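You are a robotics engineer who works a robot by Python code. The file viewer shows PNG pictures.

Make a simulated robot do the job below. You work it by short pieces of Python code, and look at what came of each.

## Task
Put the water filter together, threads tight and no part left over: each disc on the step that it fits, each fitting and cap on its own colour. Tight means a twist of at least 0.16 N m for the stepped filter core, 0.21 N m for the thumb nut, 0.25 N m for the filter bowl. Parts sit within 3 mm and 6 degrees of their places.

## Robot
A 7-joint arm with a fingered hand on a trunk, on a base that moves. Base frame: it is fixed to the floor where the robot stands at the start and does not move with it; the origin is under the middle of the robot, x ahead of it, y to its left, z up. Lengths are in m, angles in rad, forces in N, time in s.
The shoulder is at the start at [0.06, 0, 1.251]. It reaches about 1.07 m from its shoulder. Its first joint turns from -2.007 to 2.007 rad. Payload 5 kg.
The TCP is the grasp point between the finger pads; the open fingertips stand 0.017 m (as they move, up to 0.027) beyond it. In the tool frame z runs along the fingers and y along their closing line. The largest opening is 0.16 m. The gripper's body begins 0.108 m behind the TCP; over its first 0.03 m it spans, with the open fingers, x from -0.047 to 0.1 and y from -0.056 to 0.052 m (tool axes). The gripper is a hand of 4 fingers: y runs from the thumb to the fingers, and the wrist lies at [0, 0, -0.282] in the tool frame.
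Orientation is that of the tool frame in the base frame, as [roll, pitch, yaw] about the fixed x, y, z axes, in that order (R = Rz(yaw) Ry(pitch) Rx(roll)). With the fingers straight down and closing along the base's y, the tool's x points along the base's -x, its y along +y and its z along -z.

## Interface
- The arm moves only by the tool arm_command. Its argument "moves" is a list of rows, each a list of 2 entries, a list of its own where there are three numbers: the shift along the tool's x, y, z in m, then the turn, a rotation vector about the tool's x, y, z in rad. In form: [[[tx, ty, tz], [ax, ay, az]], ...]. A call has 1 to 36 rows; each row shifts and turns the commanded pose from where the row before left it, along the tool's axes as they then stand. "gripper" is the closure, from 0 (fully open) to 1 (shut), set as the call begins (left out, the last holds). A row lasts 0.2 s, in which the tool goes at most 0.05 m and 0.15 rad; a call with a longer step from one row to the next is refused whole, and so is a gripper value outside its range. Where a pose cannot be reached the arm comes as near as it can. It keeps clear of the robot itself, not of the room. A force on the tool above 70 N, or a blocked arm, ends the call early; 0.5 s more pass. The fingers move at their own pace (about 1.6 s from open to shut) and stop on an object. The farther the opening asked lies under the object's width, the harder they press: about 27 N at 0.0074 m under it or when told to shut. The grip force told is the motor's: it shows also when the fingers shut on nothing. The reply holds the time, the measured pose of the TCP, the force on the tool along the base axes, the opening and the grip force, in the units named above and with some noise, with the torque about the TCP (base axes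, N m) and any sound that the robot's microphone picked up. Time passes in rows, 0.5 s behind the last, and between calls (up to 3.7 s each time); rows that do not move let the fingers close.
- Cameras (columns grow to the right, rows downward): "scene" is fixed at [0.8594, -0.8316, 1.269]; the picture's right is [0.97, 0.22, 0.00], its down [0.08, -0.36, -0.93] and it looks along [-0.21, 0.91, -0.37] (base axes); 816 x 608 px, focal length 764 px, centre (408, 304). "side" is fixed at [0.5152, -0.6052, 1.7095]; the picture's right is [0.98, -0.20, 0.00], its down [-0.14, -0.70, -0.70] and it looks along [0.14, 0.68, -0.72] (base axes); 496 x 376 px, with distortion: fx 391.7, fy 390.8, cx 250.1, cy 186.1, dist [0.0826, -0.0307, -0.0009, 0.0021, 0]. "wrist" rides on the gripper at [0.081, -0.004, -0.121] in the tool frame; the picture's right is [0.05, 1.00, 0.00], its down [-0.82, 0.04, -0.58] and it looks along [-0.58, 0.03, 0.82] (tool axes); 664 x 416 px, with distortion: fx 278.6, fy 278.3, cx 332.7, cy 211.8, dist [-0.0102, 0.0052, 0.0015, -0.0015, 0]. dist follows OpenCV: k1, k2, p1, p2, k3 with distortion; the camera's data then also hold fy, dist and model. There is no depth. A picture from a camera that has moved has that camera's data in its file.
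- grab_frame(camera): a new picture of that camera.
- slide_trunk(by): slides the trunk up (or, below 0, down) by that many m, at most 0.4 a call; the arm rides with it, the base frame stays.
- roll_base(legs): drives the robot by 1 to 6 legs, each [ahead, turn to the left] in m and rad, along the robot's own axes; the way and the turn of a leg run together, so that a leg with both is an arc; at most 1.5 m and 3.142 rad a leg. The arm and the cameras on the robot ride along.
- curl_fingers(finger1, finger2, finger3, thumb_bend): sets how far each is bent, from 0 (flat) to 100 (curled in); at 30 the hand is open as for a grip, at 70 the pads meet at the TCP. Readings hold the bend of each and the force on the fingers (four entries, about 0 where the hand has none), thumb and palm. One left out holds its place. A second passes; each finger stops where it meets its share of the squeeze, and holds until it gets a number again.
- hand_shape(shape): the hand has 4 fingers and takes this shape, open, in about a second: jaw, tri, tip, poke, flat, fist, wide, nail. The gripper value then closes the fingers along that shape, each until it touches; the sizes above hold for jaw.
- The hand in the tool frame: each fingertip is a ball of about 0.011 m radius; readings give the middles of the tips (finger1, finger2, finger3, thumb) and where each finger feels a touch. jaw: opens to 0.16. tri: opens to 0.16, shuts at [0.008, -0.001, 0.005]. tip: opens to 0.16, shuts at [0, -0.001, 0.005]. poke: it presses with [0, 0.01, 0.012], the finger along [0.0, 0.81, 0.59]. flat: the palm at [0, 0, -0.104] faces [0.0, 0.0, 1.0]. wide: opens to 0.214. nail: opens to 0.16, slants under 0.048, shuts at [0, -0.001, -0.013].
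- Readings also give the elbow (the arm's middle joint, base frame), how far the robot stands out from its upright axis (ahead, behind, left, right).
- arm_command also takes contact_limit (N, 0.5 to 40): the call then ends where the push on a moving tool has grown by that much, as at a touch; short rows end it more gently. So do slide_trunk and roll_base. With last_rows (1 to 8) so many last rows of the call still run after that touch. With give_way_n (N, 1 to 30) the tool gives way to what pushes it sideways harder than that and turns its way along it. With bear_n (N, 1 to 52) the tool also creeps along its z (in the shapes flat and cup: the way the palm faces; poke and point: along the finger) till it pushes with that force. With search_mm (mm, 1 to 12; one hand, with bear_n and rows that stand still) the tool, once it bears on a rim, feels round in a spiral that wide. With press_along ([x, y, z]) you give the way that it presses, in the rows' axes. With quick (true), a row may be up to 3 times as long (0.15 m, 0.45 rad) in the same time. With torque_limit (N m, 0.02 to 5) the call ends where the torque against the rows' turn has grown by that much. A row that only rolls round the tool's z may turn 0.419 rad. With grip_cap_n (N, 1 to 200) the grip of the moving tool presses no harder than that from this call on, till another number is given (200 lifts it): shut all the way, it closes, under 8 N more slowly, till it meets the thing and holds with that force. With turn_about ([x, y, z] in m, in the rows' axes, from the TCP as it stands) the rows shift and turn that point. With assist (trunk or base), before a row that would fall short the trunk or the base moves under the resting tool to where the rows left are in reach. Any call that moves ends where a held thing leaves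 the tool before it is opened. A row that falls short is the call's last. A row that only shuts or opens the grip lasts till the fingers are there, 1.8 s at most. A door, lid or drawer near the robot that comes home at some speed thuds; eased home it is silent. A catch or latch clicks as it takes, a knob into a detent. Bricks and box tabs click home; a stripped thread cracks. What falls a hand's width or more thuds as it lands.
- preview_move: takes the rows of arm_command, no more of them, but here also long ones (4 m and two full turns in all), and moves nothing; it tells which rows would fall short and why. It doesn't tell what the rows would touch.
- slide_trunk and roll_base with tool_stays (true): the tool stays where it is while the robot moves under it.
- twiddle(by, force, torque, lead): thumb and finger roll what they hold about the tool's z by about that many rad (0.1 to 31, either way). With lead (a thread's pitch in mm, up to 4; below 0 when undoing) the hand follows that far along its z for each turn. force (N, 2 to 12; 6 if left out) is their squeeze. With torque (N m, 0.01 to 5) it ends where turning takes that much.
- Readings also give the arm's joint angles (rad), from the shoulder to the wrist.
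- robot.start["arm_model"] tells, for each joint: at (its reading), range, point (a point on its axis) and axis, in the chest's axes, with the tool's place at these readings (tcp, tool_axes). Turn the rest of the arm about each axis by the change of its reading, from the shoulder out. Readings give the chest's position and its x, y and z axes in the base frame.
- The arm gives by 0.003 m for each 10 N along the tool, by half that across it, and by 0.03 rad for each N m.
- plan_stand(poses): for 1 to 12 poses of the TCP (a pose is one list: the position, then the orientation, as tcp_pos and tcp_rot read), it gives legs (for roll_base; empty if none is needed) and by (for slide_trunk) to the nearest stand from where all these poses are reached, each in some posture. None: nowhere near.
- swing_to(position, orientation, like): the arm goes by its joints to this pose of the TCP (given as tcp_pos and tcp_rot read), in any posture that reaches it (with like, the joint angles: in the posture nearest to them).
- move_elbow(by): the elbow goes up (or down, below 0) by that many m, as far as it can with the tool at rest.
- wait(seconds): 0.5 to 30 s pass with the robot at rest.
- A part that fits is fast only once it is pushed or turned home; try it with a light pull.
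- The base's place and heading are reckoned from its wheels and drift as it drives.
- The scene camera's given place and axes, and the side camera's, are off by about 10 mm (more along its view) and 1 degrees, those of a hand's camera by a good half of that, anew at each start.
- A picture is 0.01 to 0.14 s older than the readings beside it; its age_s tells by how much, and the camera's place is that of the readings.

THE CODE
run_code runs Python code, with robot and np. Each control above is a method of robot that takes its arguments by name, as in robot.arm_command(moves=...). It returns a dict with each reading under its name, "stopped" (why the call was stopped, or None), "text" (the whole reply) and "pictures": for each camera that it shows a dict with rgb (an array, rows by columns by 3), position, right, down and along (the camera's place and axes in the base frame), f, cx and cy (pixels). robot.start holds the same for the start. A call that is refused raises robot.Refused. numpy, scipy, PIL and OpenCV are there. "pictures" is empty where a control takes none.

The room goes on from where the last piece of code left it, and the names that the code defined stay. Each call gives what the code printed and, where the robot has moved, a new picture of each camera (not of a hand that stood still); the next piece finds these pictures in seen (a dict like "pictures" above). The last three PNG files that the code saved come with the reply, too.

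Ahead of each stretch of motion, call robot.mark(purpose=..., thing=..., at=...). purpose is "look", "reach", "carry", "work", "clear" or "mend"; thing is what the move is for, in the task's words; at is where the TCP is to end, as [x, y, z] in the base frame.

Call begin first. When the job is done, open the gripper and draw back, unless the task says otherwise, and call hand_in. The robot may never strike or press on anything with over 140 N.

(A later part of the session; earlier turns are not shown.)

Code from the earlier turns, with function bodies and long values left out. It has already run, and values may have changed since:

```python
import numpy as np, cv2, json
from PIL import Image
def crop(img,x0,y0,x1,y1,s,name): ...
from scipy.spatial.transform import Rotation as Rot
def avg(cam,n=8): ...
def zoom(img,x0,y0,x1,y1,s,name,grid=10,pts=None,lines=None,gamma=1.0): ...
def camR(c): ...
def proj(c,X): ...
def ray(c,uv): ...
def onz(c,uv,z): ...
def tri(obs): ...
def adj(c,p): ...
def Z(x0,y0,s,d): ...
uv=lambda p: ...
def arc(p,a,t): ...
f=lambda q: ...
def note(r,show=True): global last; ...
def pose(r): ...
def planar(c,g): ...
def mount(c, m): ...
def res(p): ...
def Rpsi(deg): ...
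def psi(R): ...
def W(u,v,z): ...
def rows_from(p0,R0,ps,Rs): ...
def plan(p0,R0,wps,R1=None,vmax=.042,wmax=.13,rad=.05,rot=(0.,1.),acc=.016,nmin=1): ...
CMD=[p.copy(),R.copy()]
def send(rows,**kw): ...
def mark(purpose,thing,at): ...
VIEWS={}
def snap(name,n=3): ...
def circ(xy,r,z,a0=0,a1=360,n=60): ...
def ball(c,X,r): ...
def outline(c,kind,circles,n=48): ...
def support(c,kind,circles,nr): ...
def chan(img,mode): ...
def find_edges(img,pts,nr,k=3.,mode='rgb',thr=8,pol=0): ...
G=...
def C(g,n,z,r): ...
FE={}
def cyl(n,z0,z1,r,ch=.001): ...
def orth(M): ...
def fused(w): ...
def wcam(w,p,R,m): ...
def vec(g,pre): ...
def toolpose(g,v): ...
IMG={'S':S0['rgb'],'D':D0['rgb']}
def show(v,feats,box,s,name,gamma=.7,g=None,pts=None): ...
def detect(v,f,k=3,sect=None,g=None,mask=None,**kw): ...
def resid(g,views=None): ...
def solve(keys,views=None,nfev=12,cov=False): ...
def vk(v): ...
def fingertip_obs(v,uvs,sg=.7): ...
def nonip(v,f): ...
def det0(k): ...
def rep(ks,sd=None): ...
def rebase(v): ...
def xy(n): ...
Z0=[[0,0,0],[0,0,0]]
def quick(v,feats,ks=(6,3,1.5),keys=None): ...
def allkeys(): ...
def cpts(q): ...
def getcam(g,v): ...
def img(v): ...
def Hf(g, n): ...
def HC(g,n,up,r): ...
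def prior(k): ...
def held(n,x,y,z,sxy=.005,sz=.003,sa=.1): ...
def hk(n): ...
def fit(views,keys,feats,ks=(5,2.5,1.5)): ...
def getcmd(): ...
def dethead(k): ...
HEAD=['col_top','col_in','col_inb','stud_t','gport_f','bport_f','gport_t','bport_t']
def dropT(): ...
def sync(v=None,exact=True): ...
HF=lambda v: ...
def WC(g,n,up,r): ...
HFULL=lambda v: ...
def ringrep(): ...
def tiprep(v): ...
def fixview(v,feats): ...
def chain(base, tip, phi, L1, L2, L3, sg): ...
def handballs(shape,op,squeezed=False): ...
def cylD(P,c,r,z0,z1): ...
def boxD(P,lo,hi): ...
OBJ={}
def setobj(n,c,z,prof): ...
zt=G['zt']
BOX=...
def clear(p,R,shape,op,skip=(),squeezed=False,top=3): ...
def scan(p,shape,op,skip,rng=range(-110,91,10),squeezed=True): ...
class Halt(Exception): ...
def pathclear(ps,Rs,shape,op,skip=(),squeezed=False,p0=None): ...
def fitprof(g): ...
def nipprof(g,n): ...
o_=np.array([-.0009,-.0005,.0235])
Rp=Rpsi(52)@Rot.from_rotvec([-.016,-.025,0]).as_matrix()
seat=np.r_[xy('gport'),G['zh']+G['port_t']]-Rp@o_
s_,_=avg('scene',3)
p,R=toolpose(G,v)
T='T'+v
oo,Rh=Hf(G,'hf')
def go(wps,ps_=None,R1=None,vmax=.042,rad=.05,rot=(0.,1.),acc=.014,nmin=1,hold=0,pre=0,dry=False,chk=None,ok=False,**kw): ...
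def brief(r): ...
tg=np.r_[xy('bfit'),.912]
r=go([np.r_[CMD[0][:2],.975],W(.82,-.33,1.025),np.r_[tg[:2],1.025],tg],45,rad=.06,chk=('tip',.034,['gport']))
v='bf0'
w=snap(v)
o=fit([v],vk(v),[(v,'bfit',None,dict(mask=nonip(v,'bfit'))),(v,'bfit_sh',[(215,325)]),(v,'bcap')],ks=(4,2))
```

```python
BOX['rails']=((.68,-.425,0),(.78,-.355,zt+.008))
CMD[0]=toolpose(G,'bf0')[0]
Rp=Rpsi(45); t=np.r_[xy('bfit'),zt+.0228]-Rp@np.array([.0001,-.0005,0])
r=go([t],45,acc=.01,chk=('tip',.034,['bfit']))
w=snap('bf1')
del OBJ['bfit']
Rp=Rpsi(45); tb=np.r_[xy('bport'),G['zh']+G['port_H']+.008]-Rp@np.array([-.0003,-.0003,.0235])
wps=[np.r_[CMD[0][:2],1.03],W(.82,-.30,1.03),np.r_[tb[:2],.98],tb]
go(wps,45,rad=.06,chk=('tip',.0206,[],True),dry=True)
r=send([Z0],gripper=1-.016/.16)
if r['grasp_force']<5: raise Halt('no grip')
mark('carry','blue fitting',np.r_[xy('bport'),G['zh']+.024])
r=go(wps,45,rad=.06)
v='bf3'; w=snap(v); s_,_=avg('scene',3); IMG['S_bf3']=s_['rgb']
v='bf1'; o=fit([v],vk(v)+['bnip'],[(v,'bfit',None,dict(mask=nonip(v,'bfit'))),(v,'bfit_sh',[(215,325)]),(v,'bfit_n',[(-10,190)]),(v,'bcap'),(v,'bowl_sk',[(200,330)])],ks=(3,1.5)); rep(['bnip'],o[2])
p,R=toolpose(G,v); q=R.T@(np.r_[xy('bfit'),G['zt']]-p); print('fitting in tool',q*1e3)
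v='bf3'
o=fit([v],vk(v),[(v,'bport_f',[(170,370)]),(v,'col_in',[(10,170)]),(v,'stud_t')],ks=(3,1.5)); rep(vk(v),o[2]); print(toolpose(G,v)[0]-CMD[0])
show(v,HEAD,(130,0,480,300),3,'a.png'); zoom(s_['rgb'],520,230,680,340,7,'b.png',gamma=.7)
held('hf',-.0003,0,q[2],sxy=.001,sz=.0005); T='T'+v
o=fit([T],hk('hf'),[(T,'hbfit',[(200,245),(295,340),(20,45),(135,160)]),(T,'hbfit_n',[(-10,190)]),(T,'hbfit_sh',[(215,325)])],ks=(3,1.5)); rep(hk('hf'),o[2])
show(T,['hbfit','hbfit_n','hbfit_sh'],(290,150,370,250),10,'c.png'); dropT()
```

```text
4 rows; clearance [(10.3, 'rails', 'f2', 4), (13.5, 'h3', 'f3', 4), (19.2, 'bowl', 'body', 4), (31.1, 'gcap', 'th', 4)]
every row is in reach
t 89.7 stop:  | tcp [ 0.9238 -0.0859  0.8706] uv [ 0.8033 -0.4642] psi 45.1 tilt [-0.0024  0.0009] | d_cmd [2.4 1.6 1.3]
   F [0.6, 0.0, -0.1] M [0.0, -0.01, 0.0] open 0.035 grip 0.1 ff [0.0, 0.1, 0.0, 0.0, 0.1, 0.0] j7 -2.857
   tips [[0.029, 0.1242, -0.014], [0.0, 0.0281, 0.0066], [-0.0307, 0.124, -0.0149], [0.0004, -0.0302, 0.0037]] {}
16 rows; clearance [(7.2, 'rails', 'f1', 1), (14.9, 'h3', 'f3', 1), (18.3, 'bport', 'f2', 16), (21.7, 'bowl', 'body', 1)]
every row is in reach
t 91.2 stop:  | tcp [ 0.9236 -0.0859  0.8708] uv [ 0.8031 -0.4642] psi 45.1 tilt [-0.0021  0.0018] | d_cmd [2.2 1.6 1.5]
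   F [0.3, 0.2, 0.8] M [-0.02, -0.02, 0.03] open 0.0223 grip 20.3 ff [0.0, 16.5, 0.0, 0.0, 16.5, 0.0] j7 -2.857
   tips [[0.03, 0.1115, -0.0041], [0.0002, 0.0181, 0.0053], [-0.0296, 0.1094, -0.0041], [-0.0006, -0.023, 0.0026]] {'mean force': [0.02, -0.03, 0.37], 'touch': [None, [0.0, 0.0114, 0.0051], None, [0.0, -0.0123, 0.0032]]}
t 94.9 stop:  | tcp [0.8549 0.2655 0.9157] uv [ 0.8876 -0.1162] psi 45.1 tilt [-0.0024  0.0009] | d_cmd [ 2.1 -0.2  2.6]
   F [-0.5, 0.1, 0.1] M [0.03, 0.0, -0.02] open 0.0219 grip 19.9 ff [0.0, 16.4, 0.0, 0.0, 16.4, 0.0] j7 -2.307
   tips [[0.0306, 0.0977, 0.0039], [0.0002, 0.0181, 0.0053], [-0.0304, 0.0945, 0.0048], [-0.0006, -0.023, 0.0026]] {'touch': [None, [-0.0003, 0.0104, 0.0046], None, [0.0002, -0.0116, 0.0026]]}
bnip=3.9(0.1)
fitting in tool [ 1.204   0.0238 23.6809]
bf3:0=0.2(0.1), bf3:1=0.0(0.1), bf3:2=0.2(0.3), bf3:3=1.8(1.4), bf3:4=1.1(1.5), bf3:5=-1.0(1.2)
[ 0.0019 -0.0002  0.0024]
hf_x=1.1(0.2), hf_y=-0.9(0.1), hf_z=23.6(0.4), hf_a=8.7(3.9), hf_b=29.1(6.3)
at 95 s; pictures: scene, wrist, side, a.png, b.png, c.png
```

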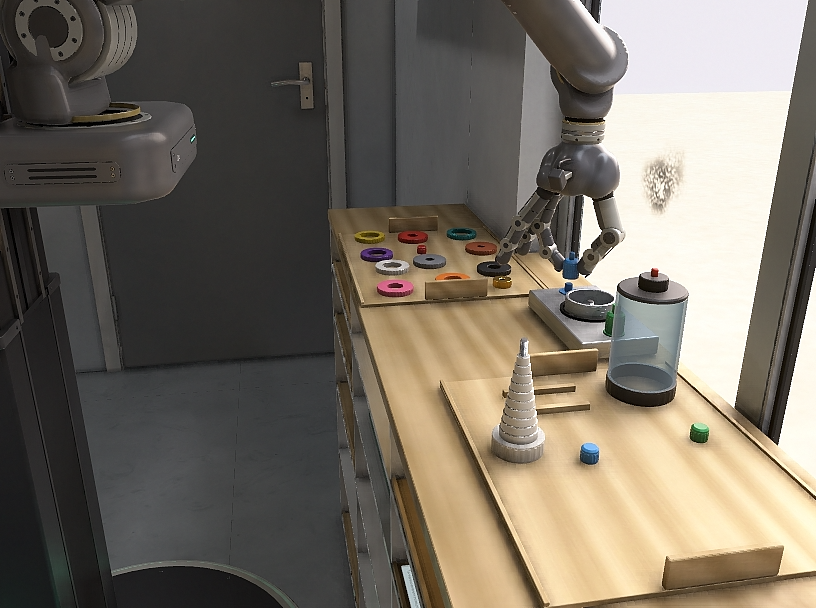

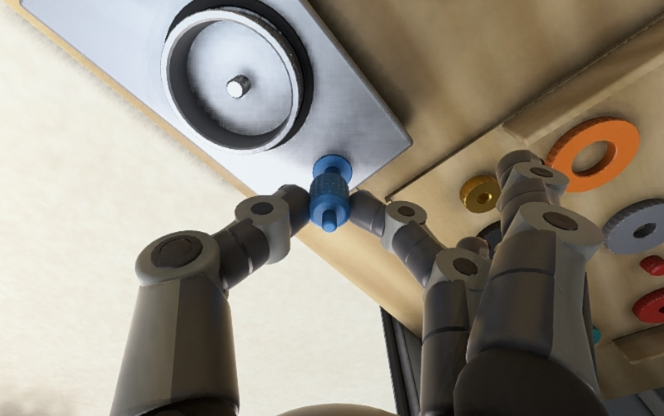

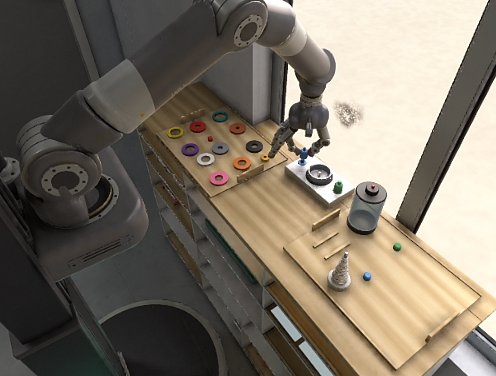

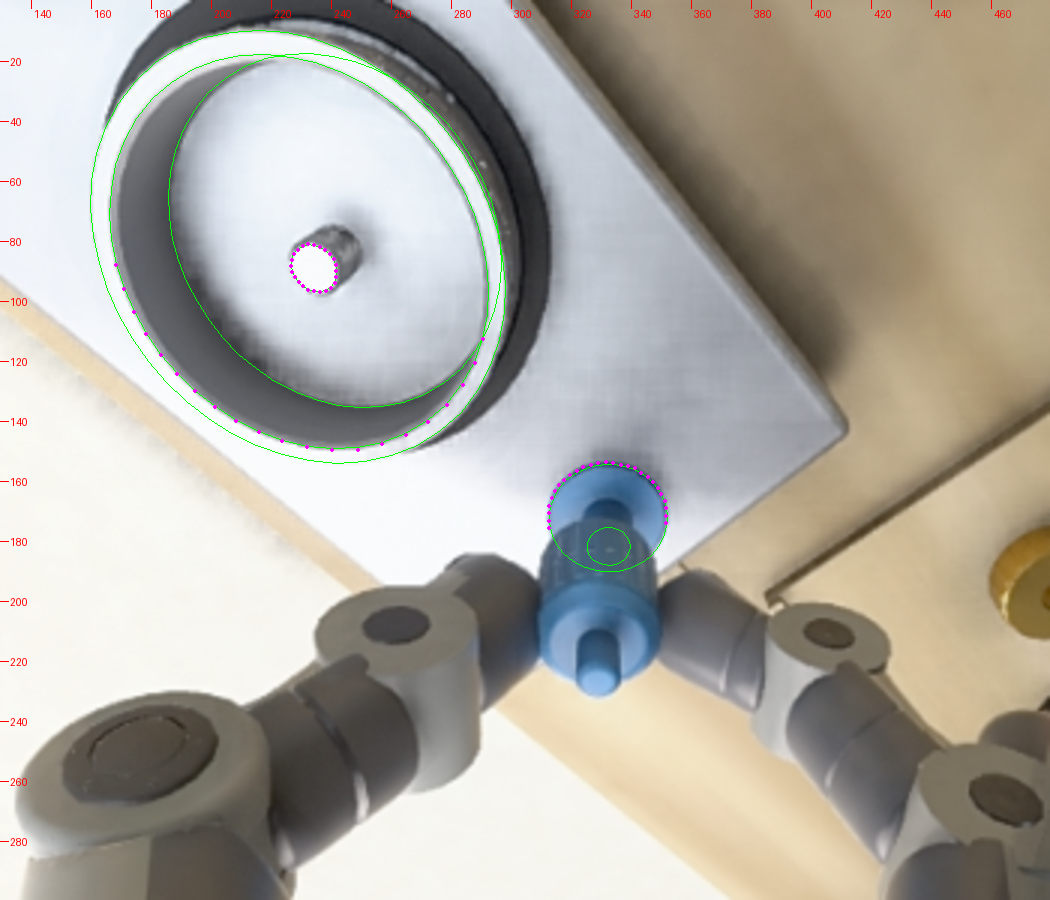

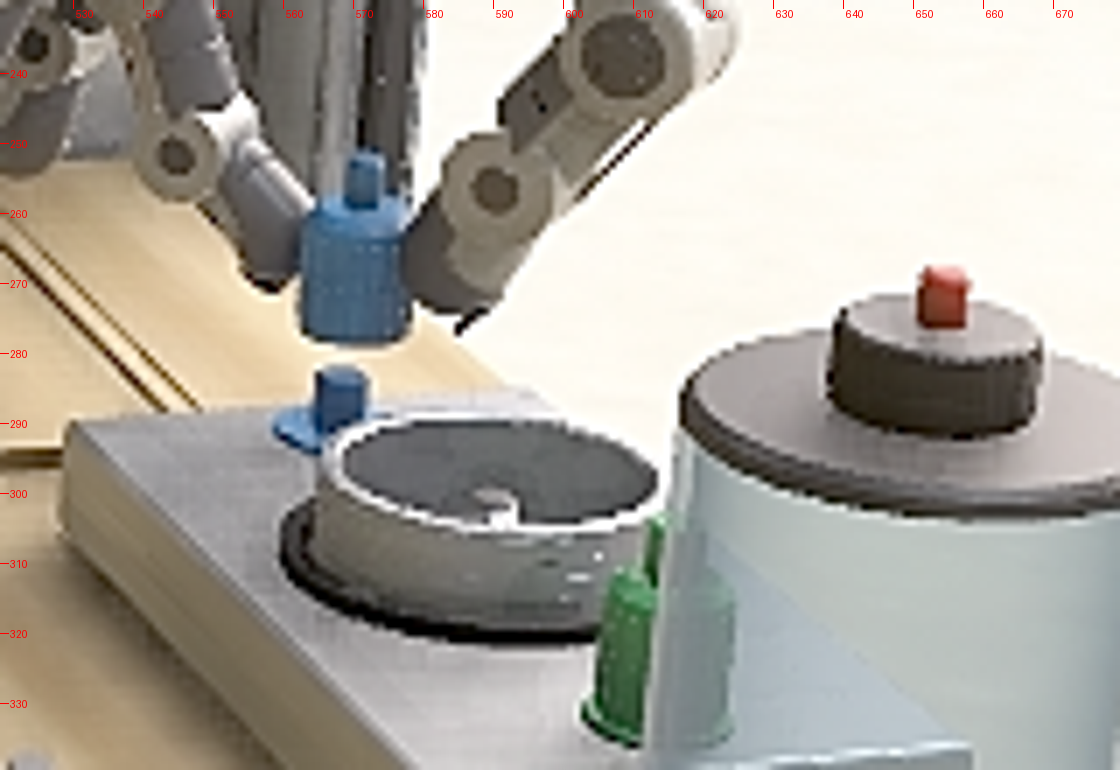

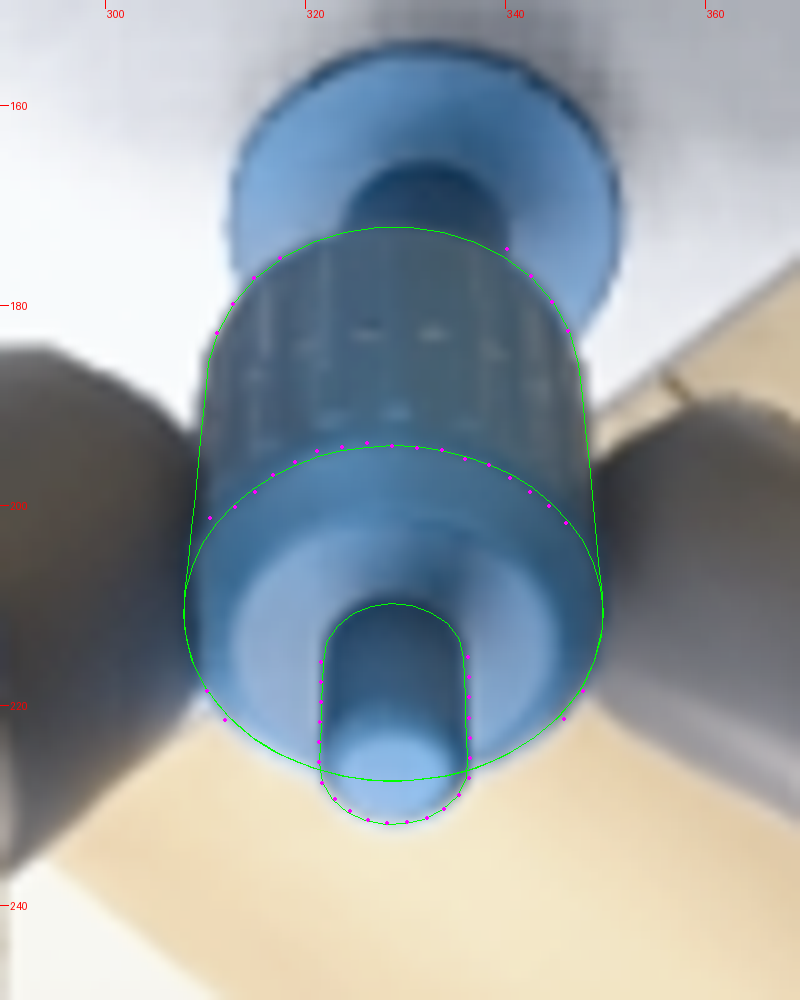

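```python
print({k:round(G[k],4) for k in hk('hf')})
print(FE['hbfit'][0], [k for k in FE if k.startswith('h')])
print(toolpose(G,'bf3'), list(VIEWS.keys()))
show('bf3',['hbfit','hbfit_n','hbfit_sh','bport_f','stud_t','col_in'],(130,60,560,416),2,'a.png')
```

```text
{'hf_x': np.float64(0.0011), 'hf_y': np.float64(-0.0009), 'hf_z': np.float64(0.0236), 'hf_a': np.float64(0.0087), 'hf_b': np.float64(0.0291)}
hull ['hring_o', 'hring_i', 'hgfit', 'hgfit_n', 'hgfit_sh', 'hbfit', 'hbfit_n', 'hbfit_sh']
(array([0.8546, 0.2656, 0.9155]), array([[-0.3464, -0.9381, -0.0036],
       [-0.9381,  0.3464,  0.0015],
       [-0.0002,  0.0039, -1.    ]])) ['W1', 'ring_h', 'ring_l', 'ring_c', 'ring_t', 'ring_g', 'ring_g2', 'ring_g3', 'ring_g4', 'ring_u', 'ring_n0', 'ring_n1', 'ring_n2', 'ring_n3', 'ring_n4', 'ring_n5', 'ring_n6', 'ring_p0', 'ring_p1', 'ring_p2', 'ring_p3', 'ring_m0', 'ring_m1', 'ring_m2', 'ring_m3', 'ring_m4', 'ring_m5', 'ring_m6', 'ring_m7', 'ring_m8', 'ring_m9', 'ring_m10', 'ring_m11', 'ring_m12', 'ring_m13', 'tip0', 'gf0', 'gf1', 'gf2', 'gf3', 'gf4', 'gf5', 'bf0', 'bf1', 'bf3']
at 95 s; pictures: a.png
```

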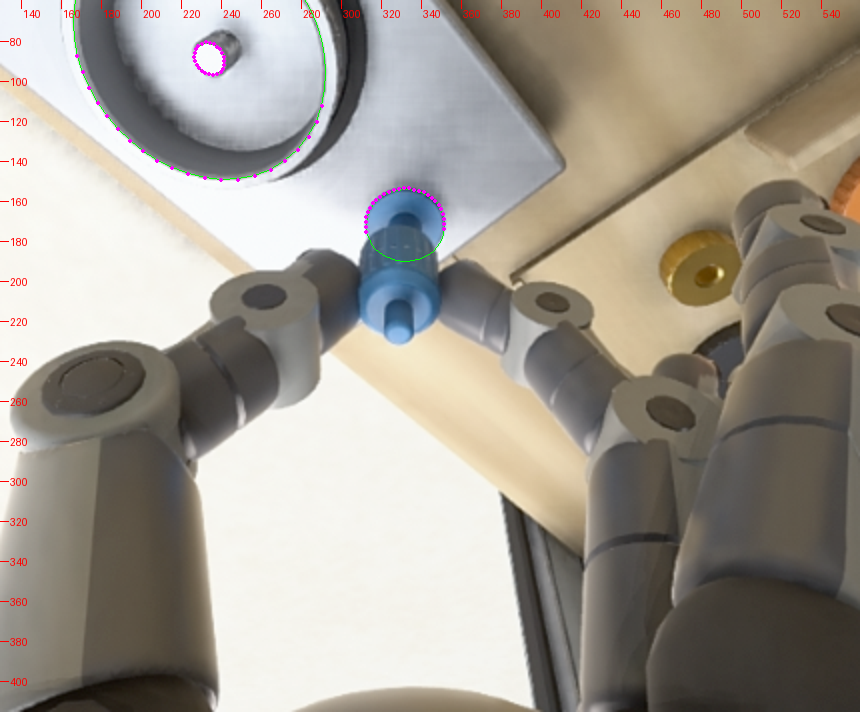

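```python
o_=Hf(G,'hf')[0]
Rp=Rpsi(45)@Rot.from_rotvec([-.009,-.01,0]).as_matrix()
seat=np.r_[xy('bport'),G['zh']+G['port_t']]-Rp@o_
print(G['port_t'],seat)
CMD[0]=toolpose(G,'bf3')[0]
mark('work','blue fitting',seat)
r=go([seat+[0,0,.0165]],R1=Rp,acc=.005,nmin=2)
snap('bf4')
o=fit(['bf4'],vk('bf4'),[('bf4','bport_f',[(190,350)]),('bf4','stud_t'),('bf4','col_in')])
p,R=toolpose(G,'bf4'); print(o[:2],(p-CMD[0])*1e3,'bottom-port',(p+R@o_-np.r_[xy('bport'),G['zh']])*1e3)
show('bf4',['bport_f','stud_t','col_in'],(150,40,420,260),3,'a.png')
```

```text
0.0011074192474064641 [0.8528 0.2669 0.8927]
t 95.8 stop:  | tcp [0.8521 0.2685 0.9079] uv [ 0.8863 -0.1123] psi 45.1 tilt [-0.0061  0.014 ] | d_cmd [-0.7  1.6 -1.3]
   F [0.3, -0.2, 0.2] M [0.02, 0.01, 0.01] open 0.0219 grip 20.1 ff [0.1, 16.4, 0.0, 0.0, 16.4, 0.1] j7 -2.304
   tips [[0.0306, 0.0977, 0.0039], [0.0002, 0.0181, 0.0053], [-0.0304, 0.0945, 0.0048], [-0.0006, -0.023, 0.0026]] {'touch': [None, [-0.0001, 0.011, 0.0044], None, [-0.0004, -0.0121, 0.0031]]}
(np.float64(18.120130743215043), 101) [-0.5704 -0.1727 -0.4385] bottom-port [-0.6058 -0.1262 17.1664]
at 96 s; pictures: scene, wrist, side, a.png
```

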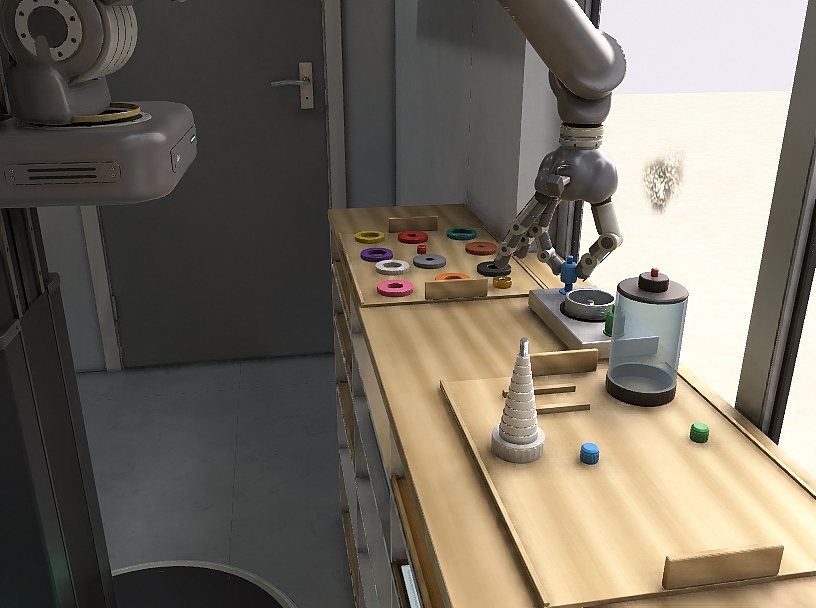

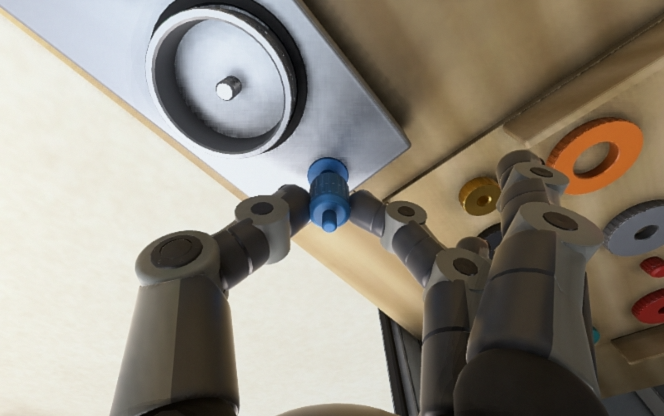

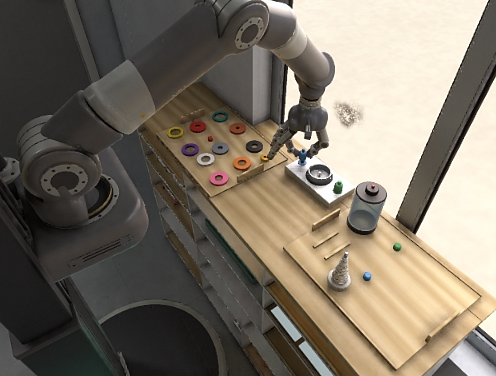

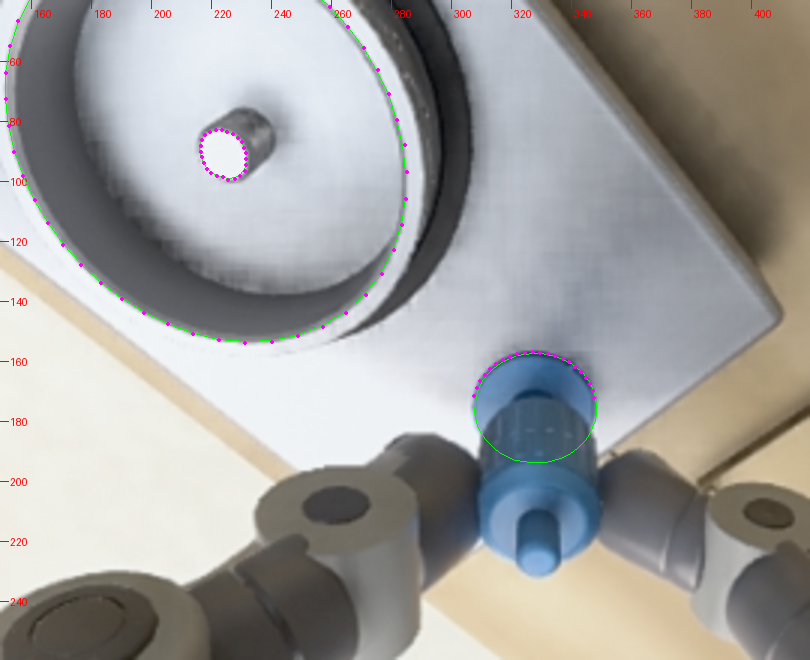

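```python
CMD[0]=p.copy()
r=go([seat+[0,0,.0145],seat-[0,0,.002]],vmax=.003,acc=.003,rad=.002,contact_limit=6)
print(r['text'][:600]); print((pose(r)[0]-seat)*1e3)
```

```text
t 98.0 stop: stopped in row 7: the force on the tool changed by as much as was asked; the commanded pos | tcp [0.8533 0.268  0.893 ] uv [ 0.8872 -0.1133] psi 45.1 tilt [-0.0061  0.014 ] | d_cmd [0.5 1.1 2.3]
   F [0.6, 0.1, 1.3] M [-0.01, 0.02, 0.02] open 0.022 grip 19.8 ff [0.0, 17.2, 0.0, 0.1, 17.4, 0.0] j7 -2.295
   tips [[0.0306, 0.0977, 0.0039], [0.0002, 0.0181, 0.0053], [-0.0304, 0.0945, 0.0048], [-0.0006, -0.023, 0.0026]] {'touch': [None, [-0.0002, 0.0115, 0.005], None, [-0.0002, -0.0119, 0.0033]], 'heard': 'snap'}
clock: 98.0
tcp_pos: [0.8533, 0.268, 0.893]
tcp_rot: [3.131, 0.011, -1.924]
contact_force: [0.6, 0.1, 1.3]
moment: [-0.01, 0.02, 0.02]
opening: 0.022
grasp_force: 19.8
shape: tip
bend: [24.0, 66.0, 27.0, 64.0]
finger forces: [0.0, 17.2, 0.0, 0.1, 17.4, 0.0]
fingertips: [[0.0306, 0.0977, 0.0039], [0.0002, 0.0181, 0.0053], [-0.0304, 0.0945, 0.0048], [-0.0006, -0.023, 0.0026]]
touch: [-, [-0.0002, 0.0115, 0.005], -, [-0.0002, -0.0119, 0.0033]]
joint angles: [0.101, 1.019, 0.351, 1.396, -0.646, 0.927, -2.295]
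elbow: [0.6229, 0.0652, 1.4243]
joints allow a turn about the tool's z of: [6.283, -0.873
[0.5137 1.0522 0.3367]
at 98 s; pictures: scene, wrist, side
```

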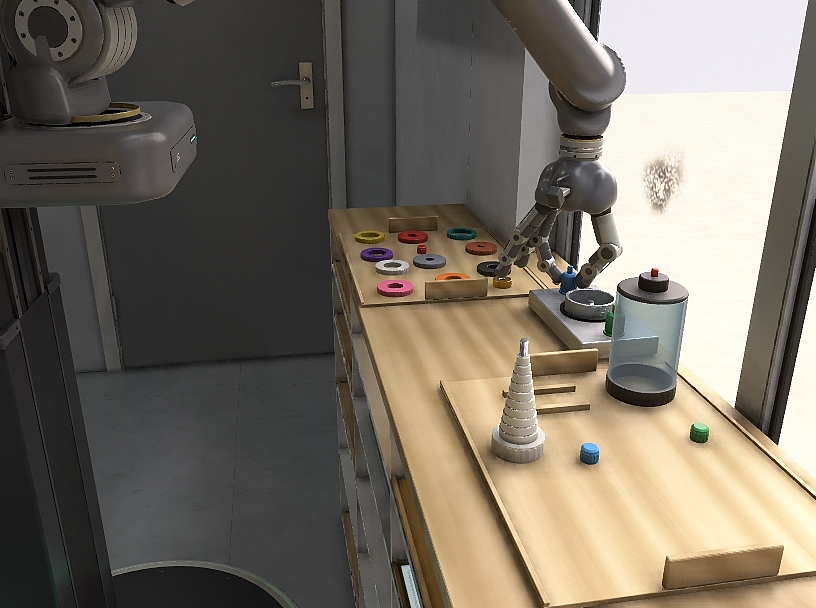

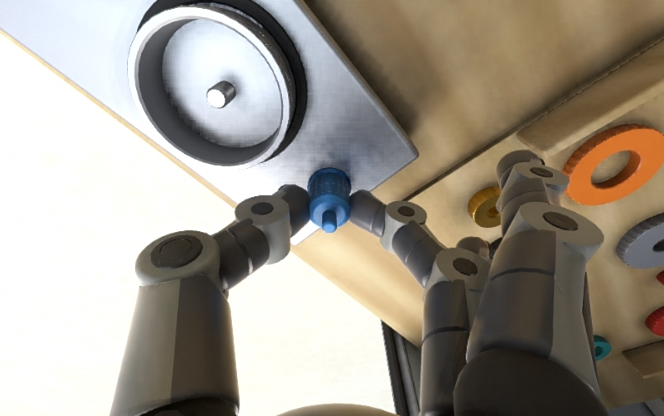

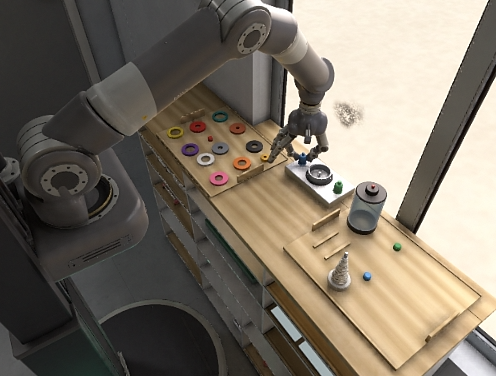

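```python
CMD[:]=getcmd()
setobj('bfit',xy('bport'),G['zh']+.0011,[(.0118,0,.0277),(.0055,0,.038)])
for n in('gcap','bcap'):
    print(n); scan(np.r_[xy(n),zt+.021],'tip',.032,[n,'tray','table'],rng=range(-110,71,10))
print(BOX.keys())
ims=[]
for v in ('bf0','bf1','gf0','gf1','W1'):
    c=getcam(G,v)
    for n in('gcap','bcap'):
        q=proj(c,np.r_[xy(n),zt+.007]); q=np.ravel(q); print(v,n,q)
```

```text
gcap
-110 [(-35.4, 'pane', 'f1'), (-22.8, 'post', 'f1')]
-100 [(-35.9, 'pane', 'f1'), (-35.4, 'post', 'f1')]
-90 [(-51.8, 'post', 'f1'), (-32.6, 'pane', 'f3')]
-80 [(-42.1, 'post', 'f1'), (-35.9, 'pane', 'f3')]
-70 [(-35.5, 'post', 'f3'), (-35.4, 'pane', 'f3')]
-60 [(-54.7, 'post', 'f3'), (-31.0, 'pane', 'f3')]
-50 [(-41.0, 'post', 'f3'), (-22.9, 'pane', 'f3')]
-40 [(-28.2, 'post', 'f3'), (-11.3, 'pane', 'f3')]
-30 [(-17.6, 'bowl', 'f1'), (-14.4, 'post', 'f3')]
-20 [(-34.3, 'bowl', 'f1'), (2.0, 'post', 'f3')]
-10 [(-51.9, 'bowl', 'f1'), (9.9, 'post', 'box')]
0 [(-32.6, 'bowl', 'f1'), (14.4, 'post', 'box')]
10 [(-30.9, 'bowl', 'f3'), (14.4, 'post', 'wrist')]
20 [(-50.3, 'bowl', 'f3'), (14.4, 'post', 'wrist')]
30 [(-35.7, 'bowl', 'f3'), (12.9, 'rails', 'f1')]
40 [(-19.0, 'bowl', 'f3'), (9.7, 'post', 'body')]
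50 [(-4.2, 'bowl', 'f3'), (8.5, 'post', 'body')]
60 [(8.4, 'bowl', 'f3'), (8.6, 'post', 'body')]
70 [(-3.5, 'post', 'th'), (8.7, 'rails', 'f3')]
bcap
-110 [(-20.5, 'core', 'th'), (12.7, 'gcap', 'f1')]
-100 [(-9.6, 'core', 'th'), (4.2, 'gcap', 'f1')]
-90 [(3.0, 'core', 'th'), (10.0, 'gcap', 'f1')]
-80 [(10.5, 'core', 'th'), (13.8, 'gcap', 'f3')]
-70 [(4.8, 'gcap', 'f3'), (7.1, 'bowl', 'f1')]
-60 [(-3.3, 'bowl', 'f1'), (8.2, 'gcap', 'f3')]
-50 [(-0.9, 'bowl', 'f1'), (19.9, 'core', 'cam')]
-40 [(3.2, 'bowl', 'f3'), (6.3, 'rails', 'f1')]
-30 [(-4.1, 'bowl', 'f3'), (1.0, 'rails', 'f1')]
-20 [(1.0, 'rails', 'f1'), (2.1, 'bowl', 'f3')]
-10 [(1.0, 'rails', 'f1'), (17.8, 'core', 'cam')]
0 [(1.0, 'rails', 'f1'), (17.8, 'core', 'f1')]
10 [(1.0, 'rails', 'f1'), (9.6, 'core', 'f1')]
20 [(-0.2, 'core', 'f1'), (1.0, 'rails', 'f3')]
30 [(-10.3, 'core', 'f1'), (1.0, 'rails', 'f3')]
40 [(-17.4, 'core', 'f1'), (1.0, 'rails', 'f3')]
50 [(-9.0, 'core', 'f1'), (1.0, 'rails', 'f3')]
60 [(-12.9, 'core', 'f2'), (7.4, 'rails', 'f3')]
70 [(-10.7, 'core', 'f2'), (23.7, 'rails', 'f3')]
dict_keys(['pane', 'post', 'wall', 'plate', 'h1', 'h2', 'h3', 'h4', 'rails'])
bf0 gcap [226.4122 197.8208]
bf0 bcap [337.7724  56.7704]
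bf1 gcap [208.2029 228.0551]
bf1 bcap [341.5684  61.8595]
gf0 gcap [315.6208 233.1008]
gf0 bcap [417.6767  97.3699]
gf1 gcap [313.186  268.8821]
gf1 bcap [437.5998 118.1202]
W1 gcap [298.135  245.4678]
W1 bcap [281.6285 184.0855]
at 98 s; pictures: scene, wrist, side
```

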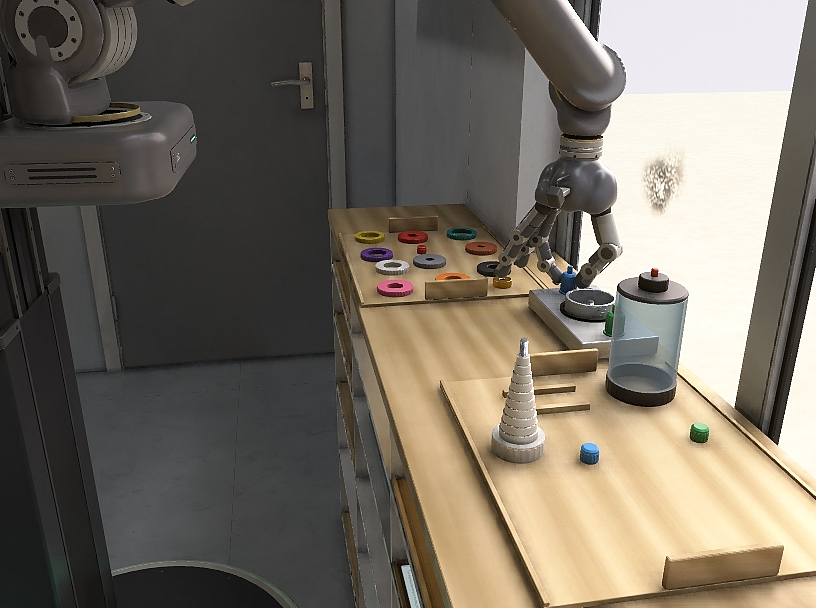

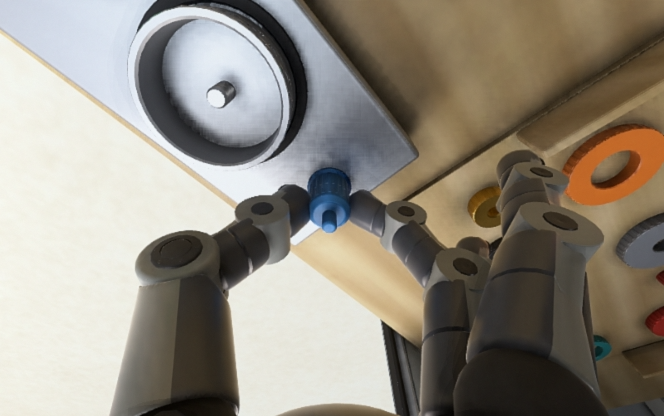

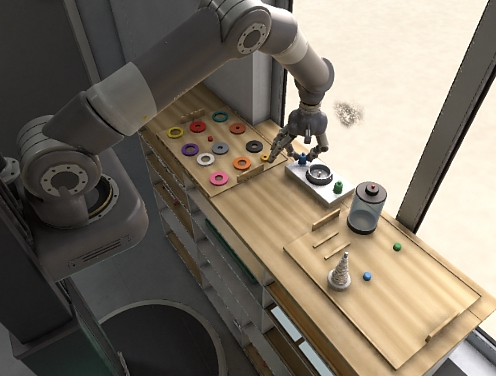

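```python
for n in('gcap','bcap'):
    print(n); scan(np.r_[xy(n),zt+.021],'jaw',.032,[n],rng=range(-110,71,10),squeezed=False)
for n in('gport','bport'):
    print(n); scan(np.r_[xy(n),G['zh']+.029+.021],'jaw',.032,[n,n[0]+'fit'],rng=range(-60,71,15),squeezed=False)
a=zoom(img('bf1'),311,32,371,92,8,None,gamma=.7); b=zoom(img('gf0'),285,203,345,263,8,None,gamma=.7)
im=Image.new('RGB',(960,480)); im.paste(a,(0,0)); im.paste(b,(480,0)); im.save('a.png')
```

```text
gcap
-110 [(-5.8, 'post', 'f1'), (5.0, 'bowl', 'cam')]
-100 [(-4.6, 'bowl', 'cam'), (-3.6, 'post', 'f1')]
-90 [(-7.4, 'bowl', 'cam'), (0.6, 'post', 'f1')]
-80 [(-7.2, 'bowl', 'cam'), (-0.4, 'post', 'f3')]
-70 [(-5.8, 'post', 'f3'), (-1.5, 'bowl', 'cam')]
-60 [(-5.9, 'post', 'f3'), (5.1, 'bowl', 'cam')]
-50 [(-4.0, 'post', 'f3'), (9.4, 'bowl', 'f1')]
-40 [(-0.5, 'bowl', 'f1'), (0.1, 'post', 'f3')]
-30 [(-7.7, 'bowl', 'f1'), (5.8, 'post', 'box')]
-20 [(-10.3, 'bowl', 'f1'), (7.0, 'post', 'box')]
-10 [(-7.6, 'bowl', 'f1'), (9.9, 'post', 'box')]
0 [(-2.9, 'bowl', 'f2'), (14.4, 'post', 'box')]
10 [(-3.1, 'bowl', 'f2'), (14.4, 'post', 'wrist')]
20 [(-7.1, 'bowl', 'f3'), (14.4, 'post', 'wrist')]
30 [(-10.3, 'bowl', 'f3'), (13.0, 'post', 'body')]
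40 [(-8.1, 'bowl', 'f3'), (9.7, 'post', 'body')]
50 [(-1.3, 'bowl', 'f3'), (8.5, 'post', 'body')]
60 [(8.5, 'bowl', 'f3'), (8.6, 'post', 'body')]
70 [(-3.5, 'post', 'th'), (14.8, 'pane', 'th')]
bcap
-110 [(-20.5, 'core', 'th'), (43.5, 'bowl', 'cam')]
-100 [(-9.6, 'core', 'th'), (54.3, 'bowl', 'cam')]
-90 [(3.0, 'core', 'th'), (49.6, 'rails', 'f1')]
-80 [(10.5, 'core', 'th'), (45.2, 'rails', 'f1')]
-70 [(13.3, 'core', 'body'), (40.8, 'rails', 'f1')]
-60 [(16.7, 'core', 'body'), (37.1, 'rails', 'f1')]
-50 [(19.9, 'core', 'cam'), (34.4, 'rails', 'f1')]
-40 [(14.3, 'core', 'cam'), (32.8, 'rails', 'f1')]
-30 [(14.0, 'core', 'cam'), (32.5, 'rails', 'f1')]
-20 [(8.1, 'core', 'f1'), (33.5, 'rails', 'f1')]
-10 [(2.1, 'core', 'f1'), (35.9, 'rails', 'f1')]
0 [(-3.2, 'core', 'f1'), (39.6, 'rails', 'f2')]
10 [(-7.1, 'core', 'f1'), (35.9, 'rails', 'f3')]
20 [(-9.6, 'core', 'f1'), (33.5, 'rails', 'f3')]
30 [(-14.7, 'core', 'f1'), (32.5, 'rails', 'f3')]
40 [(-17.7, 'core', 'f1'), (32.8, 'rails', 'f3')]
50 [(-7.7, 'core', 'f1'), (34.4, 'rails', 'f3')]
60 [(-12.9, 'core', 'f2'), (37.1, 'rails', 'f3')]
70 [(-10.7, 'core', 'f2'), (40.8, 'rails', 'f3')]
gport
-60 [(10.8, 'collar', 'f1'), (11.5, 'pane', 'f3')]
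-45 [(10.5, 'collar', 'f1'), (12.2, 'bowl', 'th')]
-30 [(-4.0, 'bowl', 'th'), (11.2, 'collar', 'f1')]
-15 [(-12.1, 'bowl', 'th'), (14.5, 'collar', 'f1')]
0 [(-11.3, 'bowl', 'th'), (15.7, 'collar', 'f2')]
15 [(-0.5, 'bowl', 'th'), (15.0, 'collar', 'f3')]
30 [(11.4, 'collar', 'f3'), (16.9, 'bowl', 'th')]
45 [(10.5, 'collar', 'f3'), (21.9, 'pane', 'th')]
60 [(10.7, 'collar', 'f3'), (11.0, 'pane', 'th')]
bport
-60 [(12.5, 'pane', 'f3'), (28.0, 'collar', 'th')]
-45 [(16.2, 'pane', 'f3'), (20.9, 'collar', 'th')]
-30 [(15.6, 'collar', 'th'), (24.2, 'pane', 'box')]
-15 [(13.1, 'collar', 'th'), (26.7, 'pane', 'box')]
0 [(13.3, 'collar', 'th'), (30.6, 'plate', 'th')]
15 [(13.1, 'collar', 'th'), (30.6, 'plate', 'th')]
30 [(15.6, 'collar', 'th'), (30.6, 'plate', 'th')]
45 [(20.9, 'collar', 'th'), (22.9, 'pane', 'th')]
60 [(12.0, 'pane', 'th'), (27.9, 'collar', 'th')]
at 98 s; pictures: a.png
```

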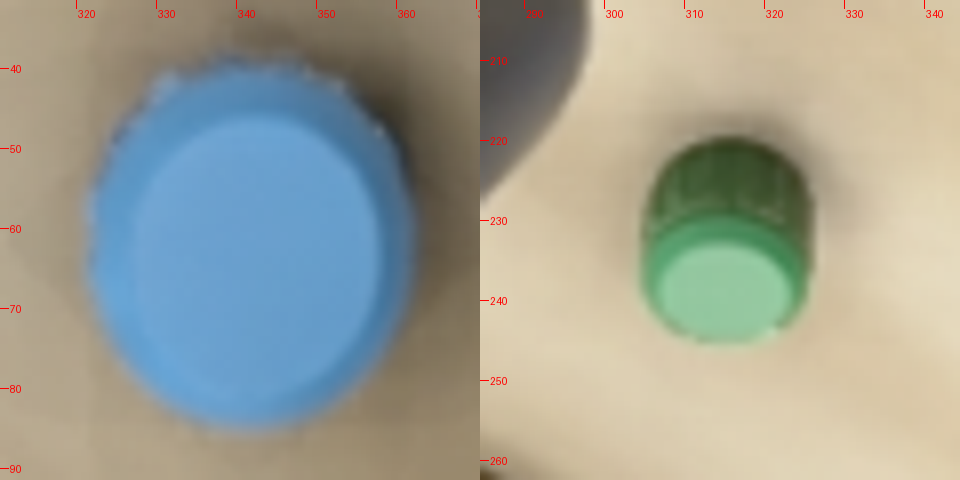

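```python
def Rl(ps,lean=0): return Rpsi(ps)@Rot.from_rotvec([0,np.radians(-lean),0]).as_matrix()
def tcp_for(c,z,R,pin=np.array([0,-.0007,.0045])):  # pinch centre (tool) over xy c at height z
    return np.r_[c,z]-R@pin
for ps in(45,50,55,58):
    for lean in(0,6,10,15):
        R=Rl(ps,lean); p=tcp_for(xy('gcap'),zt+.0165,R)
        print(ps,lean,clear(p,R,'tip',.034,['gcap'],True,3))
for ps,lean in((50,10),(55,6),(58,0)):
    R=Rl(ps,lean); p=tcp_for(xy('gcap'),zt+.0165,R)
    go([np.r_[CMD[0][:2],1.03],np.r_[p[:2],1.03],p],R1=R,dry=True,rot=(.2,.8))
```

```text
45 0 [(-11.3, 'bowl', 'f3'), (9.5, 'post', 'body'), (14.2, 'rails', 'f1')]
45 6 [(-6.9, 'bowl', 'f3'), (13.0, 'rails', 'f1'), (19.9, 'post', 'body')]
45 10 [(-5.0, 'bowl', 'f3'), (11.7, 'rails', 'f1'), (27.7, 'post', 'body')]
45 15 [(-4.0, 'bowl', 'f3'), (9.4, 'rails', 'f1'), (37.9, 'post', 'th')]
50 0 [(-4.2, 'bowl', 'f3'), (9.0, 'post', 'body'), (20.4, 'rails', 'f1')]
50 6 [(1.3, 'bowl', 'f3'), (18.2, 'post', 'body'), (18.5, 'rails', 'f1')]
50 10 [(4.0, 'bowl', 'f3'), (17.3, 'rails', 'f1'), (25.3, 'post', 'body')]
50 15 [(5.4, 'bowl', 'f3'), (15.9, 'rails', 'f1'), (33.8, 'post', 'th')]
55 0 [(2.4, 'bowl', 'f3'), (8.9, 'post', 'body'), (18.4, 'rails', 'f3')]
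55 6 [(9.0, 'bowl', 'f3'), (17.0, 'post', 'body'), (20.6, 'rails', 'f3')]
55 10 [(12.3, 'bowl', 'f3'), (22.1, 'rails', 'f3'), (23.2, 'post', 'body')]
55 15 [(14.6, 'bowl', 'f3'), (23.8, 'rails', 'f3'), (30.0, 'post', 'th')]
58 0 [(6.1, 'bowl', 'f3'), (9.0, 'post', 'body'), (16.4, 'rails', 'f3')]
58 6 [(13.3, 'bowl', 'f3'), (16.5, 'post', 'body'), (18.6, 'rails', 'f3')]
58 10 [(17.1, 'bowl', 'f3'), (19.5, 'rails', 'f3'), (21.9, 'post', 'th')]
58 15 [(20.0, 'bowl', 'f3'), (20.6, 'rails', 'f3'), (26.7, 'post', 'th')]
every row is in reach
would fall short: row 13, 14 (row 13: joint 7 at its end (1 is at the shoulder); short by 0.014 m and 0.0 rad; another posture of the arm reaches the last pose; with assist the robot looks for a place from which the rows are in reach)
would fall short: row 13, 14 (row 13: joint 7 at its end (1 is at the shoulder); short by 0.025 m and 0.017 rad; another posture of the arm reaches the last pose; with assist the robot looks for a place from which the rows are in reach)
at 98 s; pictures: scene, wrist, side
```

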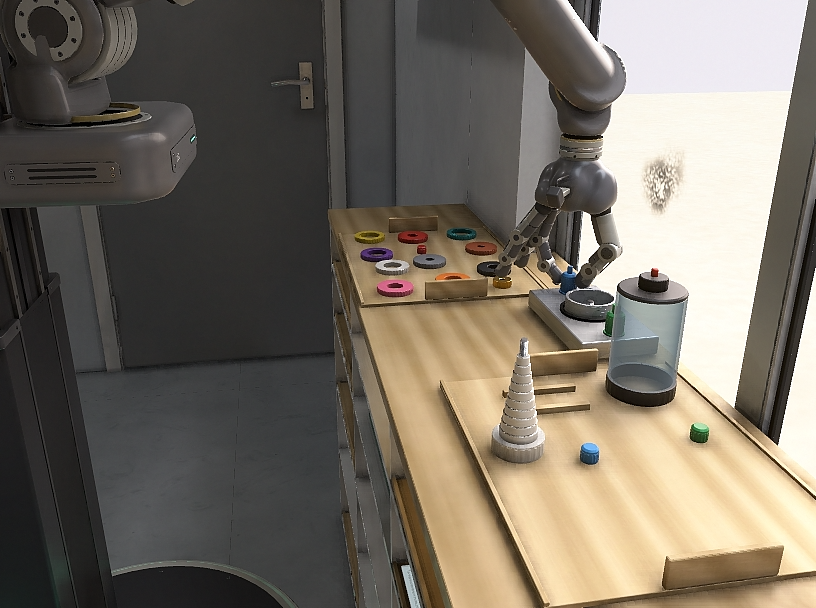

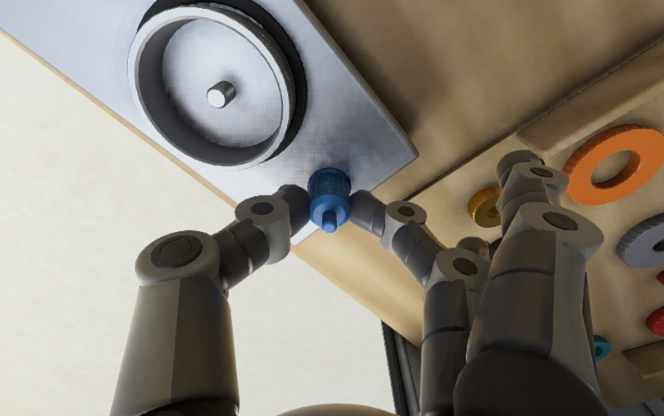

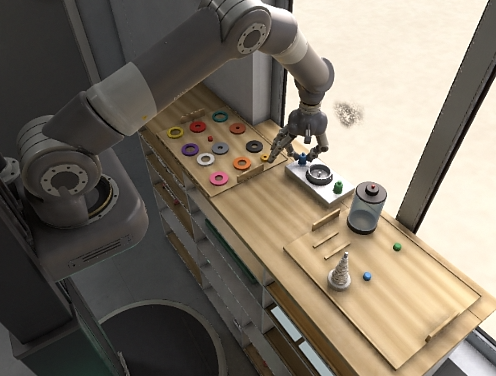

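```python
print([j['range'] for j in robot.start['arm_model']['joints']] if 'joints' in robot.start['arm_model'] else robot.start['arm_model'])
print(last['text'][600:1500])
for ps,lean in((51,10),(52,10),(53,10),(52,14),(54,14),(52,6)):
    R=Rl(ps,lean); p=tcp_for(xy('gcap'),zt+.0165,R)
    print(ps,lean,clear(p,R,'tip',.034,['gcap'],False,2),clear(p,R,'tip',.017,['gcap'],True,1))
    go([np.r_[CMD[0][:2],1.03],np.r_[p[:2],1.03],p],R1=R,dry=True,rot=(.2,.8))
```

```text
{'at': [0.30351, 0.2906, -0.30735, 1.98793, -0.16179, 1.0273, -2.51694], 'range': [[-1.95477, 1.95477], [-0.31416, 2.70526], [-2.56563, 2.56563], [0.03491, 2.56563], [-2.86234, 2.86234], [-2.86234, 2.86234], [-3.00197, 3.00197]], 'point': [[0.06, 0.0, -0.0999], [0.0599, 0.0, 0.0001], [0.0917, -0.0099, 0.1113], [0.1966, -0.0553, 0.3599], [0.2949, -0.1277, 0.3099], [0.4562, -0.2557, 0.1394], [0.4562, -0.2557, 0.0694]], 'axis': [[0.0, 0.0, -1.0], [0.2989, 0.9543, 0.0], [0.2735, -0.0856, 0.9581], [0.5615, 0.8229, -0.0867], [0.6032, -0.4788, -0.6378], [0.7025, 0.5065, -0.4999], [0.0003, 0.0001, -1.0]], 'slides': [False, False, False, False, False, False, False], 'tcp': [0.4562, -0.2556, -0.1423], 'tool_axes': [[-1.0, -0.0001, -0.0003], [-0.0001, 1.0, 0.0001], [0.0003, 0.0001, -1.0]]}
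]
trunk travel left (down, up): [-0.861, 0.129]
robot x, y, heading: [0.2276, -0.0582, 0.367]
stands out: [0.768, 0.302, 0.345, 0.345]
chest position: [0.2309, -0.06, 1.2522]
chest axes: [[0.9346, 0.3557, 0.0], [-0.3557, 0.9346, 0.0], [0.0, 0.0, 1.0]]
heard: snap
stopped in row 7: the force on the tool changed by as much as was asked; the commanded pose now lies on the row's line, as far along as the tool got
51 10 [(8.4, 'bowl', 'f3'), (18.8, 'rails', 'f1')] [(5.7, 'bowl', 'f3')]
would fall short: row 14 (row 14: joint 7 at its end (1 is at the shoulder); short by 0.01 m and 0.017 rad; another posture of the arm reaches the last pose; with assist the robot looks for a place from which the rows are in reach)
52 10 [(10.0, 'bowl', 'f3'), (20.3, 'rails', 'f1')] [(7.4, 'bowl', 'f3')]
would fall short: row 14 (row 14: joint 7 at its end (1 is at the shoulder); short by 0.029 m and 0.017 rad; another posture of the arm reaches the last pose; with assist the robot looks for a place from which the rows are in reach)
53 10 [(11.5, 'bowl', 'f3'), (21.9, 'rails', 'f1')] [(9.1, 'bowl', 'f3')]
would fall short: row 13, 14 (row 13: joint 7 at its end (1 is at the shoulder); short by 0.004 m and 0.0 rad; another posture of the arm reaches the last pose; with assist the robot looks for a place from which the rows are in reach)
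52 14 [(14.1, 'bowl', 'f3'), (19.3, 'rails', 'f1')] [(8.9, 'bowl', 'f3')]
would fall short: row 14 (row 14: joint 7 at its end (1 is at the shoulder); short by 0.038 m and 0.017 rad; another posture of the arm reaches the last pose; with assist the robot looks for a place from which the rows are in reach)
54 14 [(17.3, 'bowl', 'f3'), (22.8, 'rails', 'f1')] [(12.6, 'bowl', 'f3')]
would fall short: row 13, 14 (row 13: joint 7 at its end (1 is at the shoulder); short by 0.014 m and 0.017 rad; another posture of the arm reaches the last pose; with assist the robot looks for a place from which the rows are in reach)
52 6 [(5.6, 'bowl', 'f3'), (17.7, 'post', 'body')] [(4.4, 'bowl', 'f3')]
would fall short: row 14 (row 14: joint 7 at its end (1 is at the shoulder); short by 0.019 m and 0.0 rad; another posture of the arm reaches the last pose; with assist the robot looks for a place from which the rows are in reach)
at 98 s; pictures: scene, wrist, side
```

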